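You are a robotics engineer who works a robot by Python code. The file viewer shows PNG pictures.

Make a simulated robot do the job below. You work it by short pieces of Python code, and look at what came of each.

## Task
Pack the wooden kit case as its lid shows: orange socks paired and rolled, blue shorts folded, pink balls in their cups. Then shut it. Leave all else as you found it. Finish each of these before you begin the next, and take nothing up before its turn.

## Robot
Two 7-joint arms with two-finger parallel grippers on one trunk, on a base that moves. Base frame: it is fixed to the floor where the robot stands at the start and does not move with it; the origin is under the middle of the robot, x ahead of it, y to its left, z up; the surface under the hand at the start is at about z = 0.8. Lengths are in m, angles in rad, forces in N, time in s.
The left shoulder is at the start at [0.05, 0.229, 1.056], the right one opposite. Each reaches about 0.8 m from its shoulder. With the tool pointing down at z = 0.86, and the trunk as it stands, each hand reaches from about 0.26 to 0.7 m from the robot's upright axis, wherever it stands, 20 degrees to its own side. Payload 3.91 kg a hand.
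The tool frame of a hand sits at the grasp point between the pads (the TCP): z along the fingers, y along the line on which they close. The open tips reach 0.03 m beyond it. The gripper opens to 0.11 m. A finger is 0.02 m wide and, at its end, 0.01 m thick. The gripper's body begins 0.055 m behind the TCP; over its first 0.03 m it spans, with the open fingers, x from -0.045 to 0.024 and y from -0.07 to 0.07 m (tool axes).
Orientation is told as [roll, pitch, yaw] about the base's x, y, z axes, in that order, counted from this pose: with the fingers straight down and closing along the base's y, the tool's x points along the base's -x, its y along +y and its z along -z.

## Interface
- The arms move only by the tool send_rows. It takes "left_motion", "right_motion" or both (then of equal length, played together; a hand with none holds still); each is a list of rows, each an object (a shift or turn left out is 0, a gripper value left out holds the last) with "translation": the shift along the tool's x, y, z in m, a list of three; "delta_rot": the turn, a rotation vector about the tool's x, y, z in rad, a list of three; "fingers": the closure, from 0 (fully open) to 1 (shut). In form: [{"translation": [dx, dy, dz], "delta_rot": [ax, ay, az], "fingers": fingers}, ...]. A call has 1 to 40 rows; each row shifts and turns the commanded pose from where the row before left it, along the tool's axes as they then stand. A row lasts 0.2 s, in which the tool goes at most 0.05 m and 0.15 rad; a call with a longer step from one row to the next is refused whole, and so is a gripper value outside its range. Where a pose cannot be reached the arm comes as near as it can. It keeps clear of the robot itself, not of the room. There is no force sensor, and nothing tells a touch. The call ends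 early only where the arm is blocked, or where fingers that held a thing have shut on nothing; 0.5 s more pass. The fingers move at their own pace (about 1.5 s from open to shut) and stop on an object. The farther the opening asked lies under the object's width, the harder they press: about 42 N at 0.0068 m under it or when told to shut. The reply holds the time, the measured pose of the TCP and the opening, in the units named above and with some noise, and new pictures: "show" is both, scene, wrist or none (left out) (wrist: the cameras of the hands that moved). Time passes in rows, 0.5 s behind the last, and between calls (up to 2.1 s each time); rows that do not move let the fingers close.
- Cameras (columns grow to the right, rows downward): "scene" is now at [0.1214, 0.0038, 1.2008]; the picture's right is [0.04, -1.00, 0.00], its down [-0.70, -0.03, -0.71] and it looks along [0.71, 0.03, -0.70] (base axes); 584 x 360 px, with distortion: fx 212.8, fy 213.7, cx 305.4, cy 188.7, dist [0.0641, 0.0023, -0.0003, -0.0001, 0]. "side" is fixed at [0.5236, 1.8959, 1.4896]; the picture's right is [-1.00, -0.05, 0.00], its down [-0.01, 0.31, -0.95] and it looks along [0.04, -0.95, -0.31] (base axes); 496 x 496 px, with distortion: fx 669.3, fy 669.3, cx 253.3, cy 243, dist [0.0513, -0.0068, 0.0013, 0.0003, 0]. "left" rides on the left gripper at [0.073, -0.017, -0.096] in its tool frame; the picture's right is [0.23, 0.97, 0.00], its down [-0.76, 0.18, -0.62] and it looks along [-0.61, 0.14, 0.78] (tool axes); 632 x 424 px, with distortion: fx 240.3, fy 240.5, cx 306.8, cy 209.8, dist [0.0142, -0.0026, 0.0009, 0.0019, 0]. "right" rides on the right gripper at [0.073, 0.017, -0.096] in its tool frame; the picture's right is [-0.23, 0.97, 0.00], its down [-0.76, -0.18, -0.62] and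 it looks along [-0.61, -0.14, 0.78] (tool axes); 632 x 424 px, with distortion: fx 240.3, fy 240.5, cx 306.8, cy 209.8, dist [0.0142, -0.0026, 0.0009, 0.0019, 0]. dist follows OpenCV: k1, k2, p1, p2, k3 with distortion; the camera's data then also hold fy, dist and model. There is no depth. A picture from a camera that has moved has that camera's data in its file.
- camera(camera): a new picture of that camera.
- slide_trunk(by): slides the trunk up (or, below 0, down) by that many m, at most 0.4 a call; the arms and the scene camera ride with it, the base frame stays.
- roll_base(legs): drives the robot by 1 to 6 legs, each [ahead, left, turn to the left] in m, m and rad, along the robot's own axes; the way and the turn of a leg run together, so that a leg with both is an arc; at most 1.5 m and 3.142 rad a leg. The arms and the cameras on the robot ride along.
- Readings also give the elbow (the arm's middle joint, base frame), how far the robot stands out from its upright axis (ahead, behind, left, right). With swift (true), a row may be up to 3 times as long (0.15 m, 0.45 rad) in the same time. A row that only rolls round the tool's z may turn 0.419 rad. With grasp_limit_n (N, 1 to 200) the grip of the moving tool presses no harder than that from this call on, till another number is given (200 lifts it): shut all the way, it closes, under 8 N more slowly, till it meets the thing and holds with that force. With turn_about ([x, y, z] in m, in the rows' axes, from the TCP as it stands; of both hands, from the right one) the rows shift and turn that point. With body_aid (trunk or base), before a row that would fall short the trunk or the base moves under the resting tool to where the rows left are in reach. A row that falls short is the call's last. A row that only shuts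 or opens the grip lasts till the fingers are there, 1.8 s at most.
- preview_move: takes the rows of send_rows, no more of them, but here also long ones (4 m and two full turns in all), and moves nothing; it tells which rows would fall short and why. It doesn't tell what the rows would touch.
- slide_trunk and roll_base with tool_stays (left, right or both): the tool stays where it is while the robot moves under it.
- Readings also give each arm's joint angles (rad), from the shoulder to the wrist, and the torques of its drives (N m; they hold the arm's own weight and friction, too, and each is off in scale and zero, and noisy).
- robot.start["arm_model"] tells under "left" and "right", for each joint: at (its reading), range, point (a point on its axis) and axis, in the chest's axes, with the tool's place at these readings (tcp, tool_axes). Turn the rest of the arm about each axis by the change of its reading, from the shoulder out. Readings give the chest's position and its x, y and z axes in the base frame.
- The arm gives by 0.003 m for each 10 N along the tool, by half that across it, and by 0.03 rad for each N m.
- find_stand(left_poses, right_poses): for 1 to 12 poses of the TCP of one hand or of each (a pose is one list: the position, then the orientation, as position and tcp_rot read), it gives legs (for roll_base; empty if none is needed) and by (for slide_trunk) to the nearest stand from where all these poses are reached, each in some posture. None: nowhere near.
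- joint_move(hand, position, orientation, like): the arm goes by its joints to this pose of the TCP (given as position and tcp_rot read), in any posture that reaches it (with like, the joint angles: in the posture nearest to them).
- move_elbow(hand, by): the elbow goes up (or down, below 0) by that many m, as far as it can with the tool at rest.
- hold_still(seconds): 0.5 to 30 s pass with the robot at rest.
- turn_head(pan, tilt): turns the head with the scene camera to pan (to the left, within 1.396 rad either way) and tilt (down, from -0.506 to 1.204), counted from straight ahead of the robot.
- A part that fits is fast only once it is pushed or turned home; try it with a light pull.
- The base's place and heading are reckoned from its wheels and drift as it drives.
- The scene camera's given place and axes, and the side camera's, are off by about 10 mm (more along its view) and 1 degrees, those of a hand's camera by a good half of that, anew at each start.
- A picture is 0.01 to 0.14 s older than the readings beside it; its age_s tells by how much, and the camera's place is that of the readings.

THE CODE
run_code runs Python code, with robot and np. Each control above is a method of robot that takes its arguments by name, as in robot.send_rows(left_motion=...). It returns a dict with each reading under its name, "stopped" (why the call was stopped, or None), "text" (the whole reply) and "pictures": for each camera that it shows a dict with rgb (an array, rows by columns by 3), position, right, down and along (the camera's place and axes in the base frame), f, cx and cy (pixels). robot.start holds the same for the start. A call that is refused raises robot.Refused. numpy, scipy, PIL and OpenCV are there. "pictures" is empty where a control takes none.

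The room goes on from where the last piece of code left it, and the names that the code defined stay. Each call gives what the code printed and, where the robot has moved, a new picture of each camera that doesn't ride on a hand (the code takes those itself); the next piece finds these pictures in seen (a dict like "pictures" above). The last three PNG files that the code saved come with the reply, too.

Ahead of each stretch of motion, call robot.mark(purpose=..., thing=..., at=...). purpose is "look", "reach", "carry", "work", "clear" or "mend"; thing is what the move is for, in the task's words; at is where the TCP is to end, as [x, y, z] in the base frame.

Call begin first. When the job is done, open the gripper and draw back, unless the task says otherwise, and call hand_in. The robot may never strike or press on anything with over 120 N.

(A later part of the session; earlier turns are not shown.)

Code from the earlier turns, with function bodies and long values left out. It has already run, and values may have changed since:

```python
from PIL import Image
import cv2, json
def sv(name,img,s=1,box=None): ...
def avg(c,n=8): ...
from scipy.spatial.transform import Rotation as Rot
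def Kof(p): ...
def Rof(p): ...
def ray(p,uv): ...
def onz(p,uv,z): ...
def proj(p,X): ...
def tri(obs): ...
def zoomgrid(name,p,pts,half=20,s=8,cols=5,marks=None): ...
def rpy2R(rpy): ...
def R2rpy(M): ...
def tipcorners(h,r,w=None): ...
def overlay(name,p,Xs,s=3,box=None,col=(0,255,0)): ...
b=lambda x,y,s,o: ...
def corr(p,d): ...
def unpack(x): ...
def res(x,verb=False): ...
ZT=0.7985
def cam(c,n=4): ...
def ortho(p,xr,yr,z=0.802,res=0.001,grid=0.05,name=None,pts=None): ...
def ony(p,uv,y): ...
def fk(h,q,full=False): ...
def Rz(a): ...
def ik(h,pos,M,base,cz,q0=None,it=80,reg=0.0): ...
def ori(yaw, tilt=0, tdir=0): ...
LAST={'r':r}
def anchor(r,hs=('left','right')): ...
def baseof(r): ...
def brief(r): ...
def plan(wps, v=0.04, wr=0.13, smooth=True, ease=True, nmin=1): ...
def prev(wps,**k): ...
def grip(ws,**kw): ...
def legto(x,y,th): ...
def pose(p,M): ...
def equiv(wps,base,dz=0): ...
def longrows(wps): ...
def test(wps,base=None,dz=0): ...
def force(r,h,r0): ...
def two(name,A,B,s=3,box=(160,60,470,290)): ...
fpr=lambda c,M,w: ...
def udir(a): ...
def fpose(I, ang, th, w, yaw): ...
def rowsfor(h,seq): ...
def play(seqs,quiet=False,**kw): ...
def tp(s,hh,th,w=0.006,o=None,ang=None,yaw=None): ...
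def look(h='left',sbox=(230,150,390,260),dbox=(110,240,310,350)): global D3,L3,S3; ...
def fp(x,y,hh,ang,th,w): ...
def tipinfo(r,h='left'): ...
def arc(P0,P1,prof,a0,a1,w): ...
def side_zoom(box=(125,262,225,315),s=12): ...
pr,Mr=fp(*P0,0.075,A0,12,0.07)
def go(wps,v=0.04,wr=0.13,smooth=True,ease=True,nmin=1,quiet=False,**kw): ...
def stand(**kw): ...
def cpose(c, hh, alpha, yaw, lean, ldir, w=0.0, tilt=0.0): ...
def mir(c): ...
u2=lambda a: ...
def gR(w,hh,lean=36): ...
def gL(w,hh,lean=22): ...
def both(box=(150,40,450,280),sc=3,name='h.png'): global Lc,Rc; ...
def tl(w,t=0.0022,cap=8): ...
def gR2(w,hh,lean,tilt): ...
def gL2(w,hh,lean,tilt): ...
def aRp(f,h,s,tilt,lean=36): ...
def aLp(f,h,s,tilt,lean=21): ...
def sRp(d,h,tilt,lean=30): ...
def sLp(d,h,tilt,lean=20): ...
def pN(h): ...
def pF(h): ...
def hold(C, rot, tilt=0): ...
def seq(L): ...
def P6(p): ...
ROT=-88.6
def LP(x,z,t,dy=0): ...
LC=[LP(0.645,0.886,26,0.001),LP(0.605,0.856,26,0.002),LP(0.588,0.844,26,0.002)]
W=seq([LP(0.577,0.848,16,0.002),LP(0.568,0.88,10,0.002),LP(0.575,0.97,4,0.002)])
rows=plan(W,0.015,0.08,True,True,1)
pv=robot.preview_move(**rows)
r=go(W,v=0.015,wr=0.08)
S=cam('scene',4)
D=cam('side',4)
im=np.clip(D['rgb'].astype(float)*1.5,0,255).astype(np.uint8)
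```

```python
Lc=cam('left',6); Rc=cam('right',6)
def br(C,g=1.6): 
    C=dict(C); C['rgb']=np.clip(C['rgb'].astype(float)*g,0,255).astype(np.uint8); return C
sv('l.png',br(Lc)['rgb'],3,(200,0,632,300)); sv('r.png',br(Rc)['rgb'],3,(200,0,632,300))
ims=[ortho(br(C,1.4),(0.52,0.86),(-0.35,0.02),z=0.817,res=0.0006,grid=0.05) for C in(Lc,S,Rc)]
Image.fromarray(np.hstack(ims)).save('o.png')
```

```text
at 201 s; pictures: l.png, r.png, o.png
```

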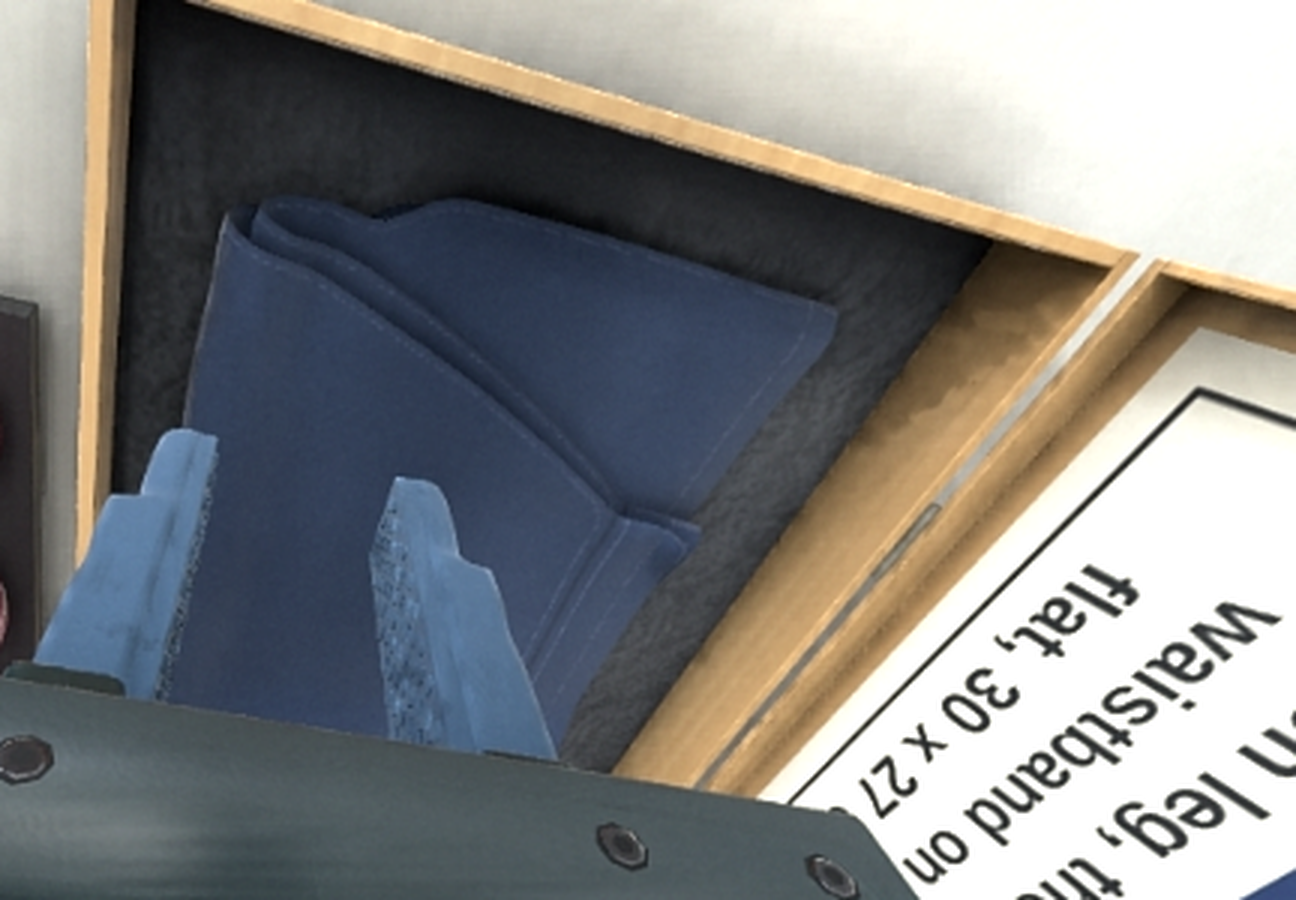

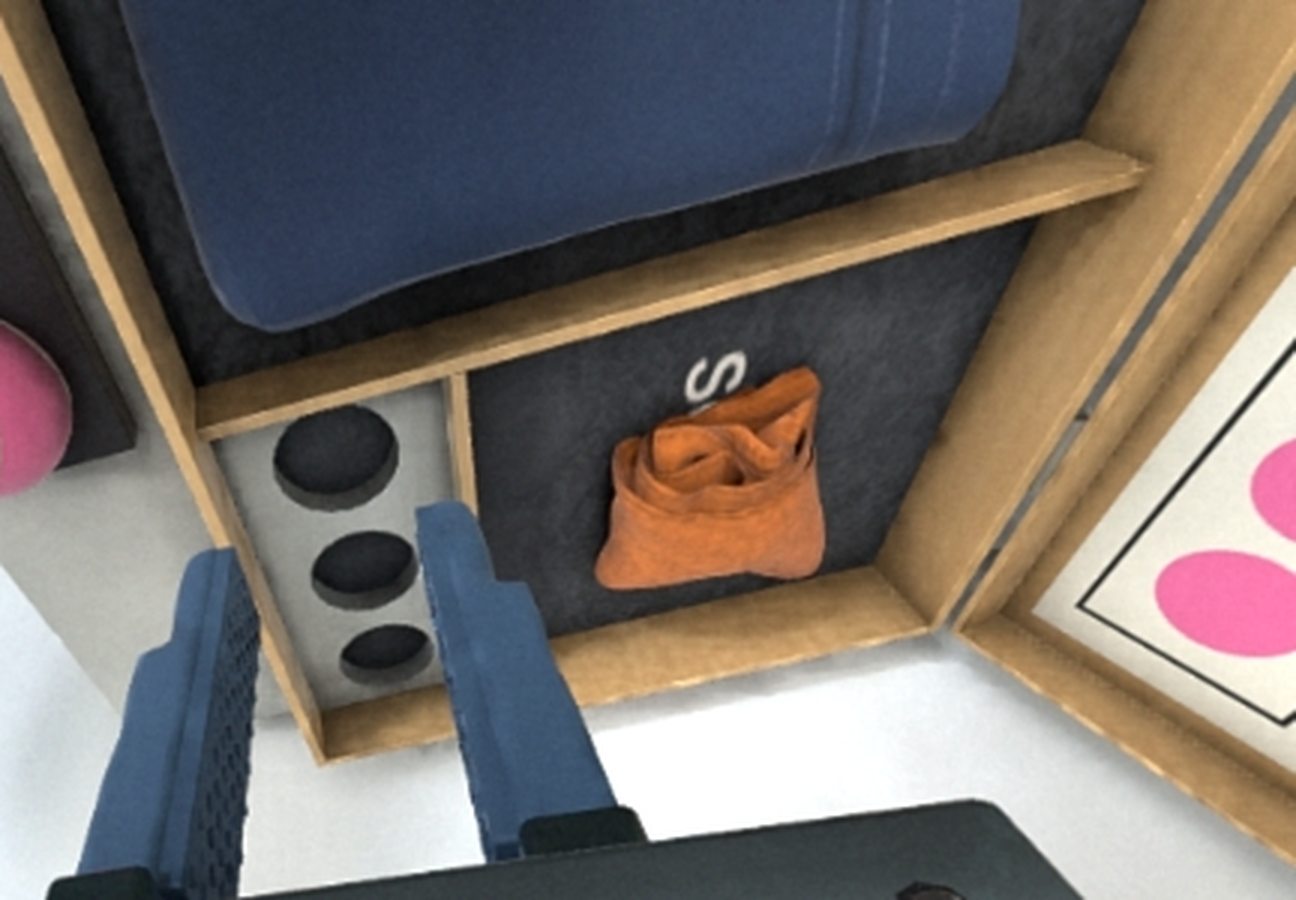

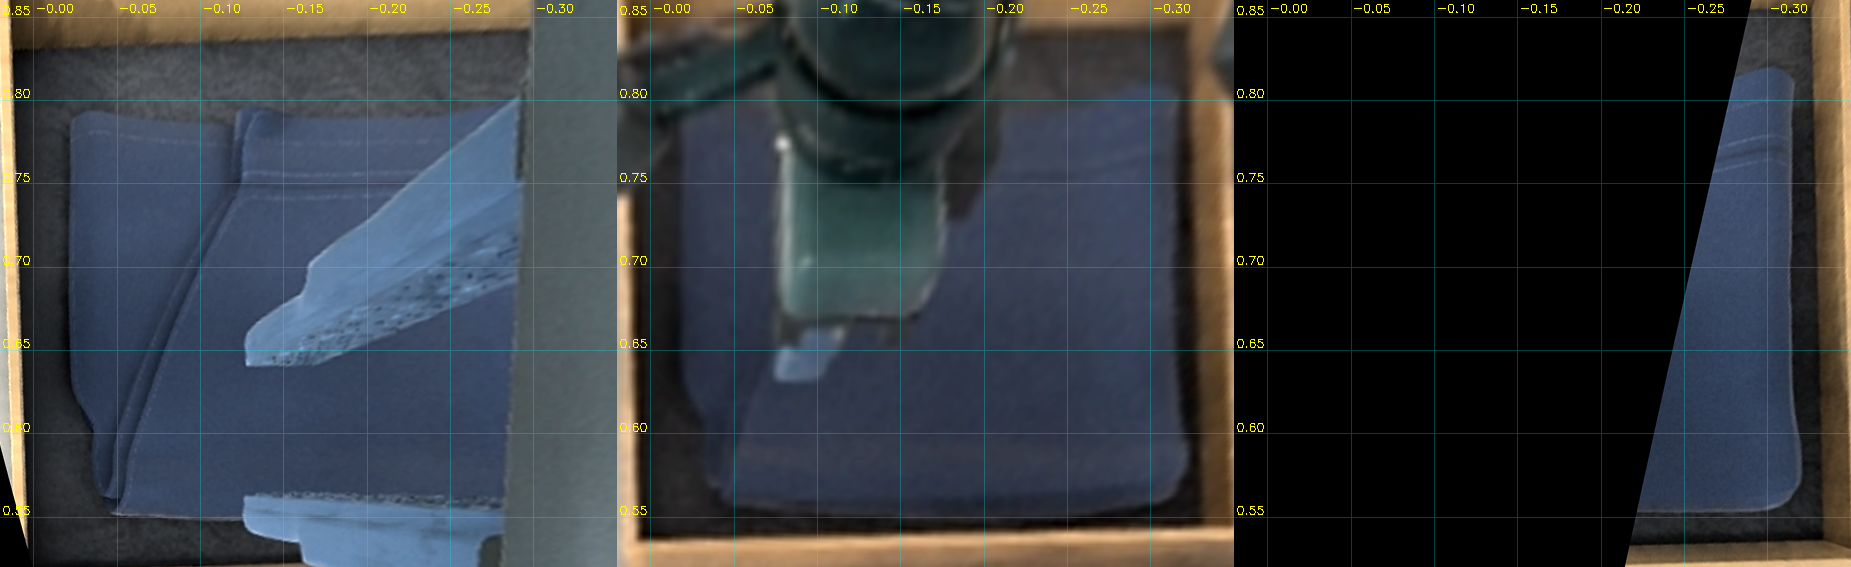

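```python
for nm,u,y in [('fold corner',(797,383),-0.295),('edge mid',(600,403),-0.288),('waist far',(345,396),-0.29),('waist near',(318,508),-0.128),('divider top',(550,380),-0.34),('divider foot',(260,441),-0.333)]:
    print(nm,ony(D,b(*u,7,(150,170)),y).round(4))
print(tri([(Rc,b(268,330,3,(200,0))),(D,b(797,383,7,(150,170))),(S,b(705,520,5,(270,160)))]))
print(tri([(Rc,b(985,120,3,(200,0))),(D,b(340,396,7,(150,170))),(S,b(565,226,5,(270,160)))]))
print(tri([(Lc,b(690,547,3,(200,0))),(D,b(312,512,7,(150,170)))]))
print(tri([(Lc,b(228,215,3,(200,0))),(S,b(224,578,5,(270,160)))]))
print(tri([(Lc,b(836,310,3,(200,0))),(S,b(163,252,5,(270,160)))]))
print('divider/back wall top',tri([(Rc,b(1146,170,3,(200,0))),(S,b(580,160,5,(270,160)))]))
print('divider foot',tri([(Rc,b(1085,140,3,(200,0))),(S,b(563,187,5,(270,160))),(D,b(205,441,7,(150,170)))]))
```

```text
fold corner [ 0.5666 -0.295   0.8507]
edge mid [ 0.6623 -0.288   0.8418]
waist far [ 0.7869 -0.29    0.8436]
waist near [ 0.781  -0.128   0.8382]
divider top [ 0.6904 -0.34    0.838 ]
divider foot [ 0.8352 -0.333   0.8071]
(array([ 0.5695, -0.3032,  0.849 ]), [array([-1.4,  0. ]), array([-0.7, -0.2]), array([0.2, 0.6])])
(array([ 0.791 , -0.3001,  0.8413]), [array([-5.5,  0.4]), array([-0.1, -0.2]), array([-0.1, -0.9])])
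(array([ 0.7816, -0.1253,  0.8352]), [array([1.7, 1.2]), array([0.7, 0.6])])
(array([ 0.5522, -0.0419,  0.8425]), [array([ 0. , -0.6]), array([ 0.2, -0.1])])
(array([ 0.7768, -0.0202,  0.8339]), [array([ 3.6, -0.1]), array([0.4, 0.9])])
divider/back wall top (array([ 0.8114, -0.3068,  0.8818]), [array([-0.1, -0.6]), array([ 0.2, -0.1])])
divider foot (array([ 0.8616, -0.3303,  0.8075]), [array([-5.6, -0. ]), array([-0.1, -1.3]), array([0.3, 0. ])])
at 201 s; pictures: none, as the robot has not moved
```

```python
S=cam('scene',10); D=cam('side',10)
A=Image.fromarray(S['rgb']).crop((350,55,420,105)).resize((840,600),Image.LANCZOS)
B=Image.fromarray(br(D,1.4)['rgb']).crop((110,108,170,158)).resize((720,600),Image.LANCZOS)
Image.fromarray(np.hstack([np.array(A),np.array(B)])).save('t.png')
sv('l.png',Lc['rgb'],2); sv('r.png',Rc['rgb'],2)
```

```text
at 201 s; pictures: t.png, l.png, r.png
```

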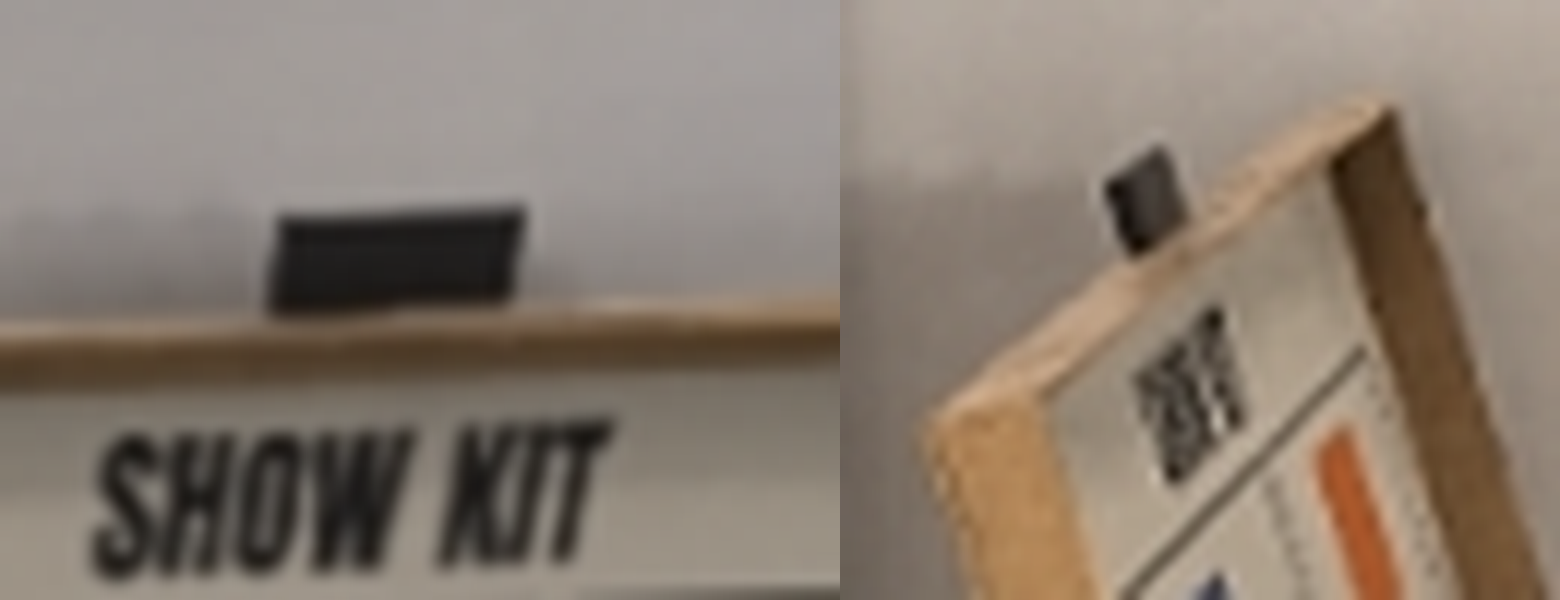

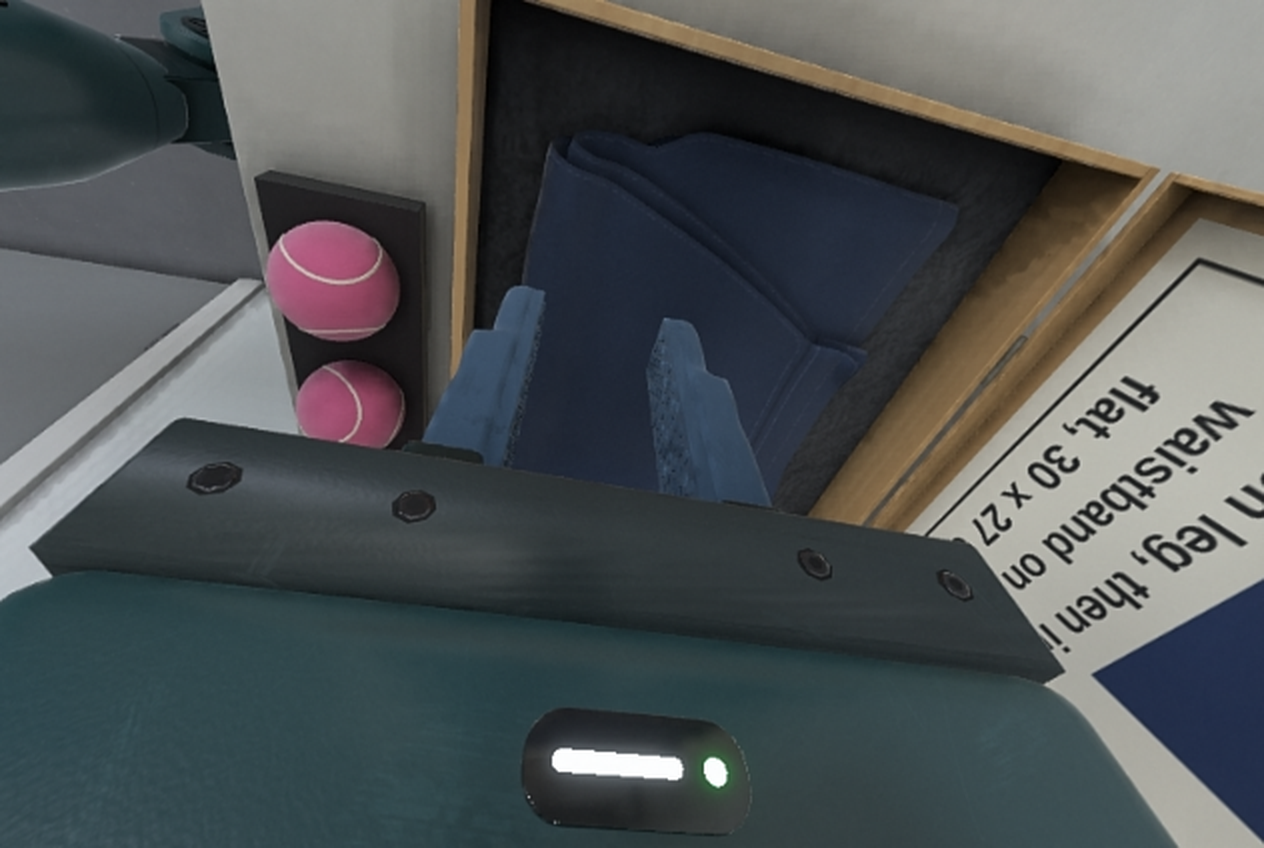

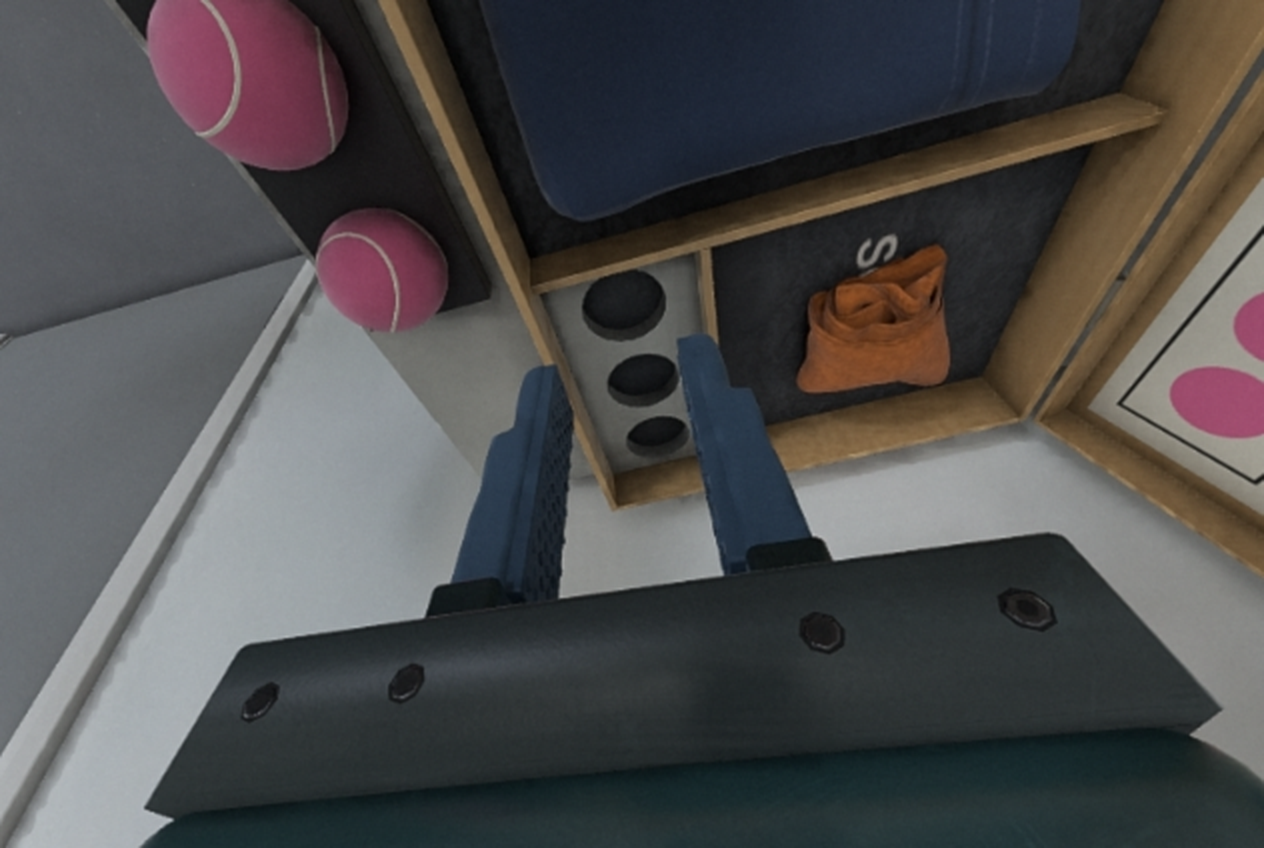

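```python
from scipy import ndimage as ndi
from scipy.optimize import least_squares
def ballfit(C,P0,R=0.0325):
    im=C['rgb'].astype(float); up=4
    sc=cv2.resize(im[...,0]-im[...,1],None,fx=up,fy=up,interpolation=cv2.INTER_CUBIC)
    u=proj(C,np.array(P0)); d=np.linalg.norm(np.array(P0)-C['position'])
    ax=(np.array(P0)-C['position'])/d
    e1=np.cross(ax,[0.3,0.2,1]); e1/=np.linalg.norm(e1); e2=np.cross(ax,e1)
    rs=[]
    for a in np.linspace(0,2*np.pi,72,endpoint=False):
        rr=np.linspace(0.6*R,1.35*R,60); P=np.array(P0)+rr[:,None]*(np.cos(a)*e1+np.sin(a)*e2)
        U=np.array([proj(C,p) for p in P])
        if U.min()<1 or U[:,0].max()>im.shape[1]-2 or U[:,1].max()>im.shape[0]-2: continue
        v=ndi.map_coordinates(im[...,0]-im[...,1],[U[:,1],U[:,0]],order=1)
        ref=np.percentile(v[:25],70); 
        if ref<20 or v[-1]>ref*0.4: continue
        k=np.where(v>ref*0.45)[0].max(); dd=P[k]-C['position']; rs.append(dd/np.linalg.norm(dd))
    rs=np.array(rs)
    f=least_squares(lambda x:np.arccos(np.clip(rs@((ax+x[0]*e1+x[1]*e2)/np.linalg.norm(ax+x[0]*e1+x[1]*e2)),-1,1))-x[2],[0,0,R/d],loss='soft_l1',f_scale=0.002)
    a=ax+f.x[0]*e1+f.x[1]*e2; a/=np.linalg.norm(a); return a,f.x[2],len(rs)
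B0=[(0.4546,-0.1332,0.8365),(0.4567,-0.2211,0.8365),(0.4596,-0.3088,0.8365)]
for P0 in B0:
    for nm,C in(('S',S),('L',Lc),('R',Rc)):
        try:
            a,al,n=ballfit(C,P0)
            if n<25: continue
            t=(0.8365-C['position'][2])/a[2]; print(nm,(C['position']+t*a).round(4),'R',round(t*np.sin(al),4),n)
        except Exception as e: pass
print('cups')
for ur,us in(((624,304),(817,531)),((643,380),(940,526)),((657,436),(1062,522))):
    print(tri([(Rc,b(*ur,2,(0,0))),(S,b(*us,5,(270,160)))]),onz(Rc,b(*ur,2,(0,0)),0.825).round(4),onz(S,b(*us,5,(270,160)),0.825).round(4))
for u,y in(((772,356),-0.448),((772,319),-0.516),((772,356),-0.448)): print(ony(D,b(*u,7,(150,170)),y))
print('cup edges R',[onz(Rc,b(*u,2,(0,0)),0.825).round(4) for u in((582,308),(666,300),(608,384),(678,378),(626,438),(688,434))])
print('front wall inner top',[onz(Rc,b(*u,2,(0,0)),0.8565).round(4) for u in((530,258),(575,385),(617,498))],'outer',[onz(Rc,b(*u,2,(0,0)),0.8565).round(4) for u in((514,258),(615,508))])
print('cross divider',[onz(Rc,b(*u,2,(0,0)),0.838).round(4) for u in((702,250),(712,248))])
print('tab',tri([(S,b(280,217,12,(350,55))),(D,b(1113-840,182,12,(110,108)))]),tri([(S,b(525,207,12,(350,55))),(D,b(1165-840,148,12,(110,108)))]))
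print('tab base',ony(D,b(1138-840,255,12,(110,108)),-0.23),ony(D,b(1104-840,182,12,(110,108)),-0.23),ony(D,b(1122-840,176,12,(110,108)),-0.23))
```

```text
S [ 0.4526 -0.1335  0.8365] R 0.031 72
L [ 0.4517 -0.1367  0.8365] R 0.03 72
S [ 0.4547 -0.2219  0.8365] R 0.031 72
L [ 0.454  -0.2223  0.8365] R 0.029 66
R [ 0.4609 -0.2246  0.8365] R 0.0294 47
S [ 0.4565 -0.3092  0.8365] R 0.0312 72
R [ 0.4635 -0.311   0.8365] R 0.0296 72
cups
(array([ 0.5839, -0.3881,  0.8048]), [array([0.2, 0.5]), array([-0.2,  0.1])]) [ 0.5837 -0.3733  0.825 ] [ 0.5749 -0.3756  0.825 ]
(array([ 0.5854, -0.4591,  0.8058]), [array([-0. , -0.1]), array([ 0.1, -0. ])]) [ 0.5852 -0.4409  0.825 ] [ 0.5764 -0.4439  0.825 ]
(array([ 0.5866, -0.5277,  0.8072]), [array([-0.3, -0.4]), array([ 0.2, -0.2])]) [ 0.5866 -0.5071  0.825 ] [ 0.5778 -0.5108  0.825 ]
[ 0.5827 -0.448   0.8206]
[ 0.5845 -0.516   0.8217]
[ 0.5827 -0.448   0.8206]
cup edges R [array([ 0.5578, -0.3687,  0.825 ]), array([ 0.6099, -0.3779,  0.825 ]), array([ 0.5599, -0.4368,  0.825 ]), array([ 0.6105, -0.447 ,  0.825 ]), array([ 0.5614, -0.5007,  0.825 ]), array([ 0.6122, -0.5135,  0.825 ])]
front wall inner top [array([ 0.5433, -0.3122,  0.8565]), array([ 0.5424, -0.4013,  0.8565]), array([ 0.5425, -0.5367,  0.8565])] outer [array([ 0.5359, -0.3102,  0.8565]), array([ 0.5379, -0.5511,  0.8565])]
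cross divider [array([ 0.6318, -0.3423,  0.838 ]), array([ 0.6373, -0.3426,  0.838 ])]
tab (array([ 0.9817, -0.2309,  1.1999]), [array([ 0.1, -0.3]), array([0.1, 0.2])]) (array([ 0.9796, -0.2889,  1.2012]), [array([ 0.1, -0.3]), array([0.1, 0.2])])
tab base [ 0.9762 -0.23    1.1815] [ 0.984  -0.23    1.2006] [ 0.9792 -0.23    1.2022]
at 201 s; pictures: none, as the robot has not moved
```

```python
RB=0.031
BALL=[np.array([0.459,-0.136,0.8365]),np.array([0.461,-0.2235,0.8365]),np.array([0.463,-0.311,0.8365])]
CUP=[np.array([0.584,-0.377,0.838]),np.array([0.5855,-0.445,0.838]),np.array([0.587,-0.512,0.838])]
def bp(c,tilt=10,depth=0.007,yaw=ROT): 
    M=ori(yaw,tilt,yaw-90); return np.array(c)-M[:,2]*(0.03-depth),M
up=np.array([0,0,1.])
bb=baseof(LAST['r']); q=np.array(LAST['r']['right_joint angles'])
for k in(2,1,0):
    for c in(BALL[k]+up*0.06,BALL[k],BALL[k]+up*0.065,(BALL[k]+CUP[k])/2+up*0.075,CUP[k]+up*0.06,CUP[k]):
        q,e,el=ik('right',*bp(c),bb,1.264,q); print(k,c.round(3),q.round(2),round(e,4),el.round(3))
# wall: where the floor skirting and the room corner lie
print(tri([(S,(490,5)),(D,(103,40))]))
```

```text
2 [ 0.463 -0.311  0.897] [ 1.1   1.19 -1.59  2.09 -1.83  1.39 -0.76] 0.0 [ 0.302 -0.514  1.203]
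2 [ 0.463 -0.311  0.836] [ 1.    1.12 -1.65  1.96 -1.92  1.26 -0.77] 0.0001 [ 0.314 -0.505  1.18 ]
2 [ 0.463 -0.311  0.902] [ 1.11  1.2  -1.59  2.1  -1.82  1.4  -0.76] 0.0001 [ 0.301 -0.515  1.205]
2 [ 0.525 -0.412  0.912] [ 1.18  1.23 -1.54  1.75 -1.69  1.42 -1.16] 0.0 [ 0.298 -0.518  1.217]
2 [ 0.587 -0.512  0.898] [ 1.2   1.08 -1.52  1.19 -1.63  1.42 -1.56] 0.0001 [ 0.34  -0.5    1.205]
2 [ 0.587 -0.512  0.838] [ 1.1   0.99 -1.55  1.05 -1.62  1.3  -1.61] 0.0001 [ 0.355 -0.486  1.179]
1 [ 0.461 -0.224  0.897] [ 1.1   0.96 -1.61  2.14 -1.87  1.45 -0.48] 0.0 [ 0.361 -0.481  1.175]
1 [ 0.461 -0.224  0.836] [ 1.    0.9  -1.67  2.01 -1.98  1.33 -0.51] 0.0001 [ 0.363 -0.47   1.151]
1 [ 0.461 -0.224  0.902] [ 1.11  0.96 -1.61  2.15 -1.86  1.46 -0.47] 0.0001 [ 0.361 -0.482  1.178]
1 [ 0.523 -0.334  0.912] [ 1.18  1.11 -1.56  1.88 -1.73  1.44 -0.91] 0.0 [ 0.328 -0.505  1.206]
1 [ 0.586 -0.445  0.898] [ 1.2   1.06 -1.54  1.4  -1.66  1.42 -1.34] 0.0 [ 0.343 -0.498  1.204]
1 [ 0.586 -0.445  0.838] [ 1.11  0.98 -1.57  1.27 -1.67  1.3  -1.38] 0.0001 [ 0.355 -0.485  1.18 ]
0 [ 0.459 -0.136  0.897] [ 1.1   0.68 -1.63  2.1  -1.89  1.5  -0.24] 0.0 [ 0.419 -0.423  1.149]
0 [ 0.459 -0.136  0.836] [ 1.01  0.64 -1.69  1.97 -2.01  1.4  -0.29] 0.0001 [ 0.413 -0.413  1.124]
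0 [ 0.459 -0.136  0.902] [ 1.11  0.68 -1.62  2.11 -1.88  1.51 -0.24] 0.0001 [ 0.42  -0.423  1.15 ]
0 [ 0.522 -0.256  0.912] [ 1.19  0.95 -1.57  1.94 -1.76  1.47 -0.68] 0.0 [ 0.37 -0.48  1.19]
0 [ 0.584 -0.377  0.898] [ 1.2   1.01 -1.55  1.54 -1.69  1.43 -1.14] 0.0 [ 0.358 -0.489  1.199]
0 [ 0.584 -0.377  0.838] [ 1.11  0.93 -1.59  1.42 -1.72  1.31 -1.17] 0.0001 [ 0.368 -0.477  1.174]
(array([ 1.1362, -0.5778,  1.3795]), [array([ 15.5, -34.1]), array([ 3.4, 18.6])])
at 201 s; pictures: none, as the robot has not moved
```

```python
for u in((302,262),(150,510),(5,745)): print('floor line',onz(Rc,b(*u,2,(0,0)),0.0).round(3))
for u in((238,281),(100,390),(2,470)): print('floor line L',onz(Lc,b(*u,2,(0,0)),0.0).round(3))
for u in((480,470),(380,340)): print('table',onz(Rc,b(*u,2,(0,0)),ZT).round(3))
for u in((560,346),(500,356)): print('table S',onz(S,u,ZT).round(3))
sv('s.png',S['rgb'],4,(420,200,584,360))
```

```text
floor line [-0.097 -0.632  0.   ]
floor line [-1.137 -1.298  0.   ]
floor line [-3.985 -3.12   0.   ]
floor line L [-0.062 -0.624  0.   ]
floor line L [-0.436 -1.004  0.   ]
floor line L [-0.769 -1.35   0.   ]
table [ 0.421 -0.531  0.798]
table [ 0.416 -0.373  0.798]
table S [ 0.407 -0.573  0.798]
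table S [ 0.389 -0.433  0.798]
at 201 s; pictures: s.png
```

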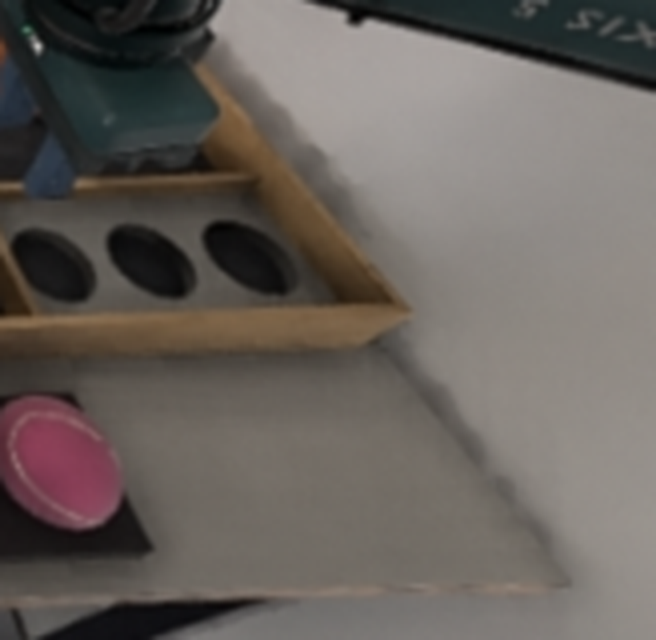

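```python
def bp(c,tilt=10,depth=0.007,lean=14,yaw=ROT):
    d=np.radians(yaw); M=Rot.from_rotvec(np.array([np.sin(d),-np.cos(d),0])*np.radians(lean)).as_matrix()@ori(yaw,tilt,yaw-90)
    return np.array(c)-M[:,2]*(0.03-depth),M
print(bp(BALL[2])[1].round(3))
q=np.array(LAST['r']['right_joint angles']); ys=[]
for k in(2,1,0):
    for c in(BALL[k]+up*0.06,BALL[k],BALL[k]+up*0.065,(BALL[k]+CUP[k])/2+up*0.075,CUP[k]+up*0.06,CUP[k]):
        q,e,el=ik('right',*bp(c),bb,1.264,q); ys.append((round(el[1],3),round(e,4)))
print(ys)
M=bp(BALL[2])[1]; pre=BALL[2]-M[:,2]*0.05
W={'right':[(*bp((0.50,-0.298,0.945),tilt=4,lean=13),0.07),(*bp(pre),0.08)],
   'left':[((0.56,0.04,1.02),ori(-85,3,0),0.07),((0.52,0.17,1.0),ori(-80,0,0),0.11)]}
rows=plan(W,0.03,0.1,True,True,1); pv=robot.preview_move(**rows); print(len(rows['left_motion']),pv['text'])
if 'every row' in pv['text']:
    robot.mark(purpose='reach',thing='pink ball',at=list(bp(BALL[2])[0]))
    r=go(W,v=0.03,wr=0.1); print([l for l in r['text'].split('\n') if 'stands' in l])
    Rc=cam('right',6); sv('r.png',Rc['rgb'],2)
    a,al,n=ballfit(Rc,BALL[2]); t=(0.8365-Rc['position'][2])/a[2]; print((Rc['position']+t*a).round(4),'R',round(t*np.sin(al),4),n,t)
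```

```text
[[-0.024  0.986 -0.168]
 [ 0.97  -0.018 -0.242]
 [-0.242 -0.168 -0.956]]
[(np.float64(-0.497), np.float64(0.0)), (np.float64(-0.486), np.float64(0.0001)), (np.float64(-0.498), np.float64(0.0001)), (np.float64(-0.51), np.float64(0.0)), (np.float64(-0.499), np.float64(0.0)), (np.float64(-0.485), np.float64(0.0001)), (np.float64(-0.449), np.float64(0.0)), (np.float64(-0.438), np.float64(0.0001)), (np.float64(-0.45), np.float64(0.0001)), (np.float64(-0.49), np.float64(0.0)), (np.float64(-0.492), np.float64(0.0)), (np.float64(-0.478), np.float64(0.0001)), (np.float64(-0.379), np.float64(0.0001)), (np.float64(-0.371), np.float64(0.0001)), (np.float64(-0.379), np.float64(0.0001)), (np.float64(-0.454), np.float64(0.0)), (np.float64(-0.477), np.float64(0.0)), (np.float64(-0.463), np.float64(0.0001))]
11 every row is in reach
t 203.6 stopped None base [ 0.181  0.008 -0.089] chest [0.182 0.009 1.258]
 left: [0.5201 0.1699 0.9997] rpy [ 0.003 -0.002 -1.396] w 0.1099 q [ 1.71  0.94 -2.    2.31  1.41 -1.28  0.07] tq [ 9.2 -1.   5.   0.4  0.2 -0.1  0.1] el [0.47 0.45 1.28] dev [ 0.1 -0.1 -0.3]
 right: [ 0.4734 -0.2923  0.9059] rpy [-0.174 -0.244 -1.548] w 0.0802 q [ 1.13  1.   -1.66  2.09 -1.99  1.59 -0.51] tq [ 4.6  4.9  3.5  1.7 -0.1  0.3 -0. ] el [ 0.35 -0.49  1.18] dev [-1.8  1.  -0.4]
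['stands out: [0.4, 0.3, 0.54, 0.54]']
[ 0.4631 -0.3099  0.8365] R 0.0295 72 0.18035579575941005
at 204 s; pictures: scene, side, r.png
```

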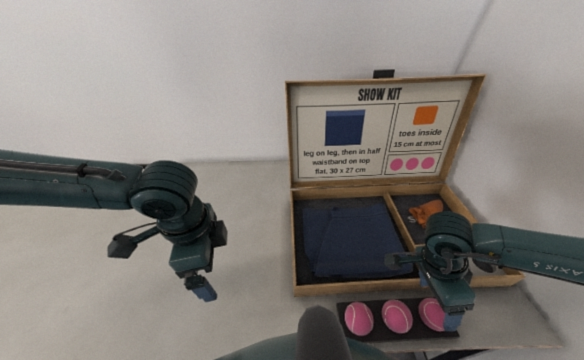

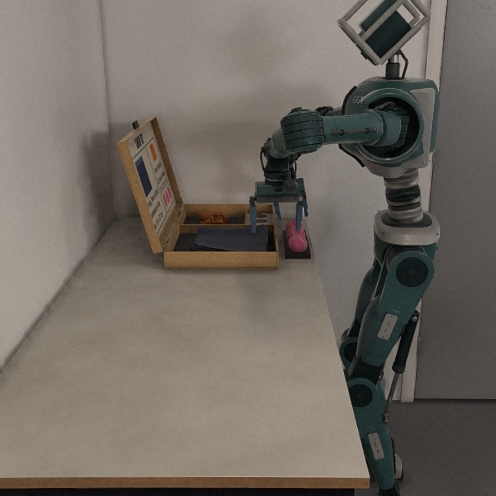

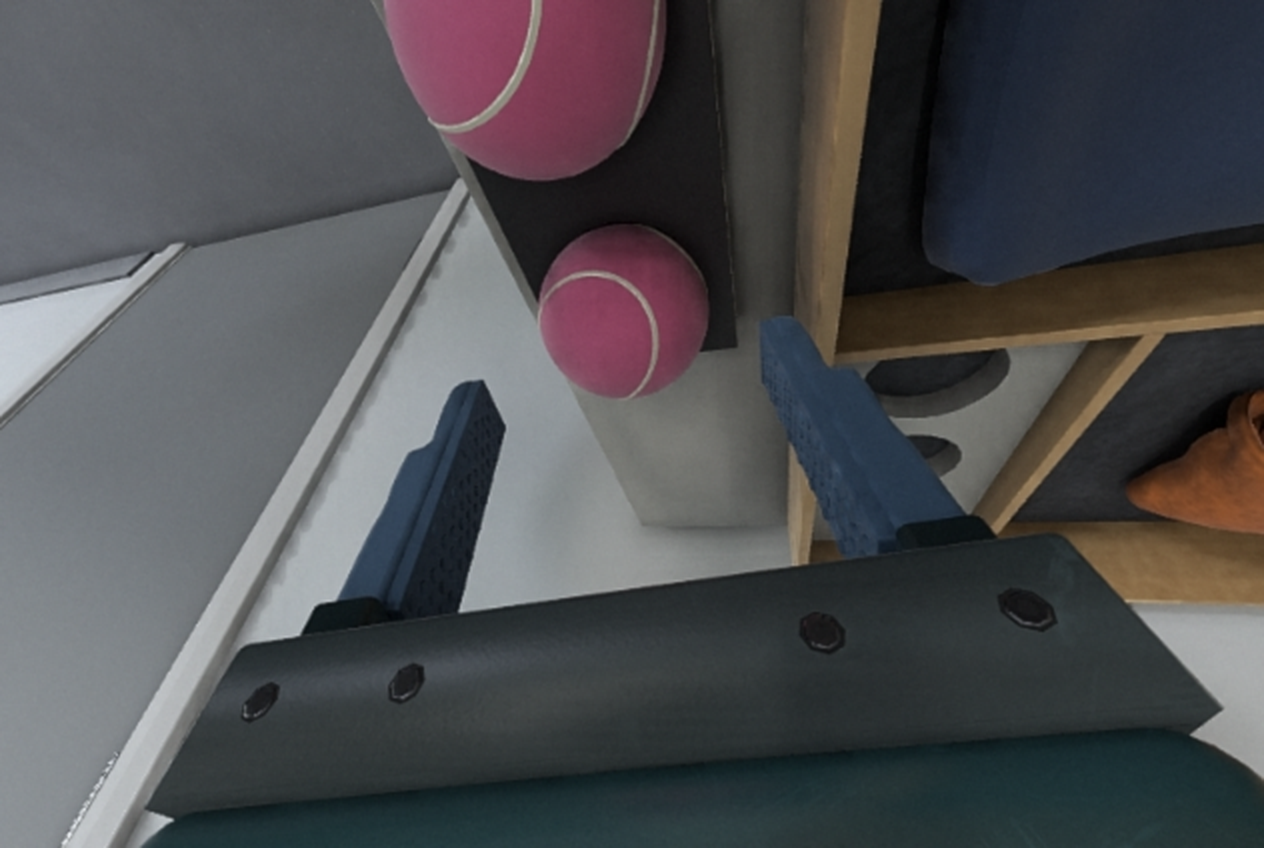

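```python
BALL[2]=np.array([0.4635,-0.3100,0.8365])
r=go({'right':[(*bp(BALL[2],depth=0.008),0.076)]},v=0.02,quiet=True)
r=grip({'right':0.0},grasp_limit_n=16)
Rc=cam('right',2); sv('r0.png',Rc['rgb'],3,(170,40,470,280))
if r['right_grip_width']>0.05:
    robot.mark(purpose='carry',thing='pink ball',at=list(bp(CUP[2],depth=0.008)[0]))
    Z=-bp(BALL[2])[1][:,2]
    pts=[BALL[2]+Z*0.035,np.array([0.495,-0.345,0.905]),np.array([0.565,-0.455,0.912]),CUP[2]+Z*0.062]
    r=go({'right':[bp(c,depth=0.008) for c in pts]},v=0.03); print([l for l in r['text'].split('\n') if 'stands' in l])
    Rc=cam('right',6); sv('r.png',br(Rc,1.3)['rgb'],4,(170,40,470,280))
    D=cam('side',4); sv('d.png',br(D,1.5)['rgb'],9,(220,150,320,260))
```

```text
t 206.4 stopped None base [ 0.181  0.008 -0.089] chest [0.181 0.009 1.258]
 left: [0.5203 0.1695 0.9998] rpy [ 0.003 -0.002 -1.396] w 0.1099 q [ 1.71  0.94 -1.99  2.31  1.42 -1.29  0.07] tq [ 9.8 -0.4  5.3  0.1  0.2  0.   0.1] el [0.47 0.45 1.28] dev [ 0.3 -0.5 -0.2]
 right: [ 0.4653 -0.3039  0.8566] rpy [-0.175 -0.245 -1.546] w 0.0617 q [ 1.03  1.   -1.71  2.   -2.09  1.48 -0.53] tq [ 4.4  5.2  3.3  2.2 -0.1  0.4 -0. ] el [ 0.35 -0.49  1.16] dev [-1.9  0.8 -0.9]
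t 209.2 stopped None base [ 0.181  0.008 -0.089] chest [0.181 0.009 1.257]
 left: [0.5203 0.1694 0.9998] rpy [ 0.003 -0.002 -1.396] w 0.1099 q [ 1.71  0.94 -1.99  2.31  1.42 -1.29  0.07] tq [ 9.4 -0.1  5.  -0.2  0.  -0.  -0. ] el [0.47 0.45 1.28] dev [ 0.3 -0.6 -0.2]
 right: [ 0.5998 -0.4916  0.9173] rpy [-0.176 -0.243 -1.55 ] w 0.0617 q [ 1.24  1.03 -1.6   1.34 -1.86  1.46 -1.29] tq [ 6.2  5.9  4.1  0.2 -0.4  0.3  0. ] el [ 0.35 -0.49  1.2 ] dev [-1.3  0.  -1. ]
['stands out: [0.54, 0.3, 0.54, 0.54]']
at 209 s; pictures: scene, side, r0.png, r.png, d.png
```

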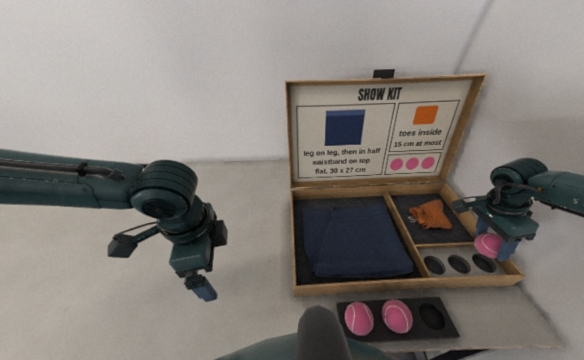

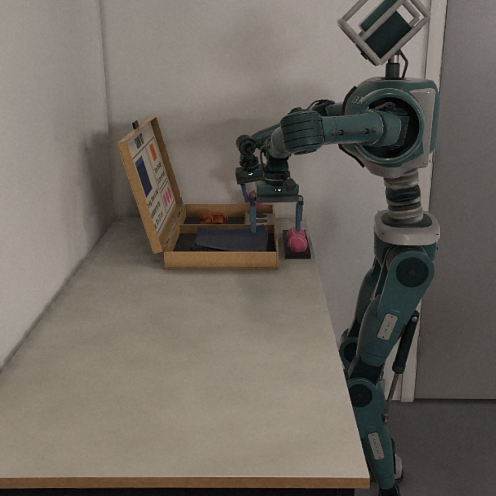

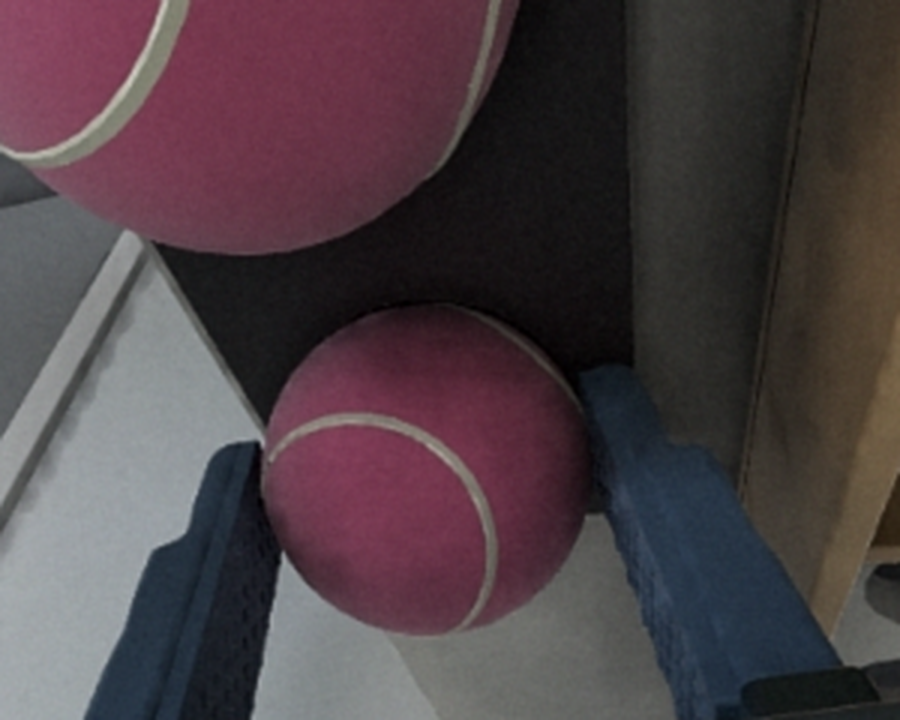

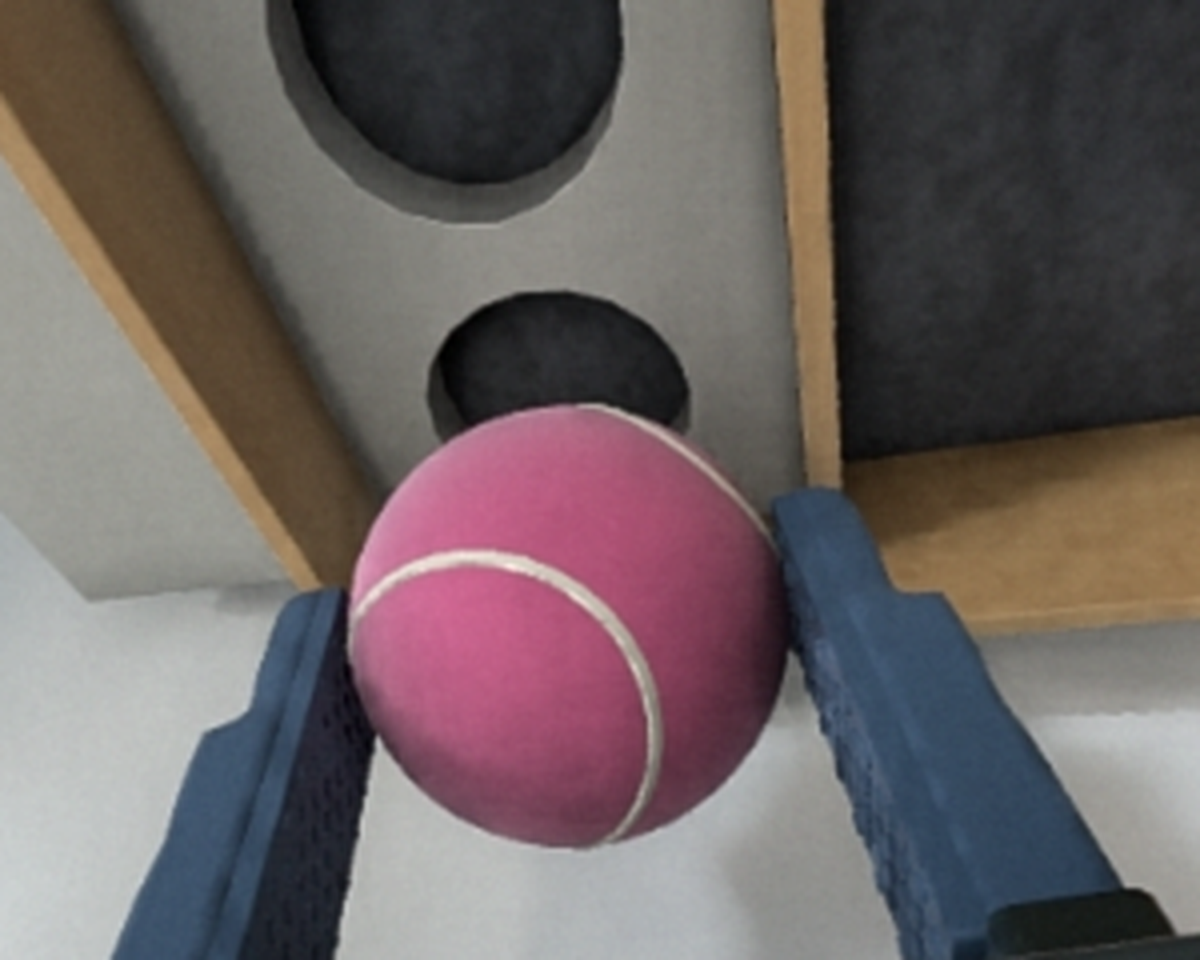

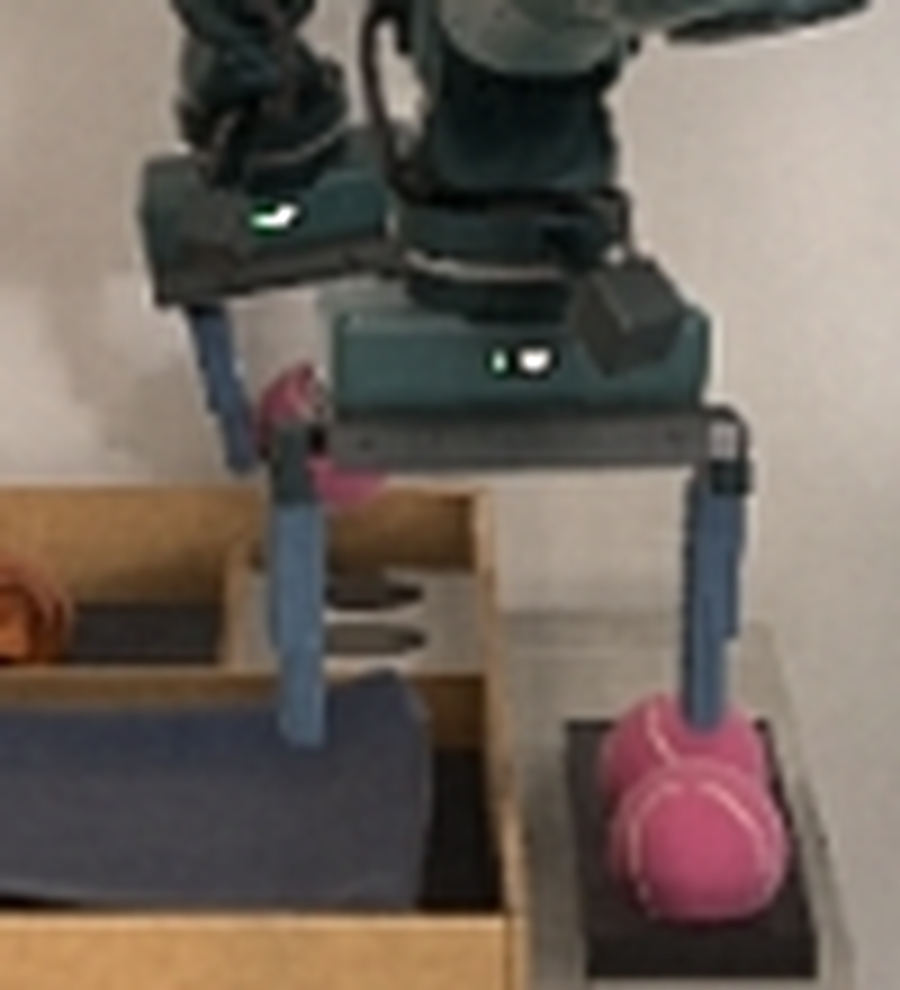

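```python
z4=lambda u:b(*u,4,(170,40))
def circ(P):
    P=np.array(P)[:,:2]; A=np.c_[2*P,np.ones(len(P))]; s=np.linalg.lstsq(A,(P**2).sum(1),rcond=None)[0]; return s[:2].round(4),round(np.sqrt(s[2]+s[0]**2+s[1]**2),4)
for zf in(0.821,0.824):
    print(zf,'C',circ([onz(Rc,z4(u),zf) for u in((428,392),(447,340),(500,303),(565,292),(635,315),(680,368),(690,410),(440,437))]),
      'B',circ([onz(Rc,z4(u),zf) for u in((266,10),(290,90),(350,170),(440,220),(520,217),(590,155),(624,40))]))
print('wall inner top',[onz(Rc,z4(u),0.8565).round(4) for u in((0,95),(170,355),(318,585))],'foot',[onz(Rc,z4(u),0.821).round(4) for u in((115,0),(260,285),(375,490))])
print('cross div',[onz(Rc,z4(u),0.838).round(4) for u in((775,0),(806,480),(827,0),(840,480))])
print('right wall top',[onz(Rc,z4(u),0.8565).round(4) for u in((980,625),(1190,607))])
E=[ray(Rc,z4(u)) for u in((350,640),(790,610),(578,403),(575,851),(415,468),(730,780))]
E=np.array([e[1] if isinstance(e,tuple) else e for e in E]); E/=np.linalg.norm(E,axis=1)[:,None]
n=np.linalg.lstsq(E,np.ones(len(E)),rcond=None)[0]; ca=1/np.linalg.norm(n); cb=Rc['position']+n*ca*0.0312/np.sqrt(1-ca**2)
Mr=rpy2R(r['right_tcp_rot']); print('ball',cb.round(4),'in tool',(Mr.T@(cb-r['right_position'])).round(4))
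```

```text
0.821 C (array([ 0.5836, -0.5153]), np.float64(0.0269)) B (array([ 0.5822, -0.4469]), np.float64(0.0269))
0.824 C (array([ 0.5844, -0.5131]), np.float64(0.0264)) B (array([ 0.583 , -0.4459]), np.float64(0.0264))
wall inner top [array([ 0.5333, -0.4291,  0.8565]), array([ 0.5342, -0.4681,  0.8565]), array([ 0.5349, -0.5228,  0.8565])] foot [array([ 0.5343, -0.4307,  0.821 ]), array([ 0.5343, -0.4777,  0.821 ]), array([ 0.5367, -0.5298,  0.821 ])]
cross div [array([ 0.6301, -0.4449,  0.838 ]), array([ 0.6318, -0.5258,  0.838 ]), array([ 0.6364, -0.4463,  0.838 ]), array([ 0.6381, -0.5267,  0.838 ])]
right wall top [array([ 0.6623, -0.5507,  0.8565]), array([ 0.6973, -0.5497,  0.8565])]
Traceback (most recent call last):
  File "code109", line 12, in <module>
    n=np.linalg.lstsq(E,np.ones(len(E)),rcond=None)[0]; ca=1/np.linalg.norm(n); cb=Rc['position']+n*ca*0.0312/np.sqrt(1-ca**2)
      ~~~~~~~~~~~~~~~^^^^^^^^^^^^^^^^^^^^^^^^^^^^^^
numpy.linalg.LinAlgError: 3-dimensional array given. Array must be two-dimensional
at 209 s; pictures: none, as the robot has not moved
```

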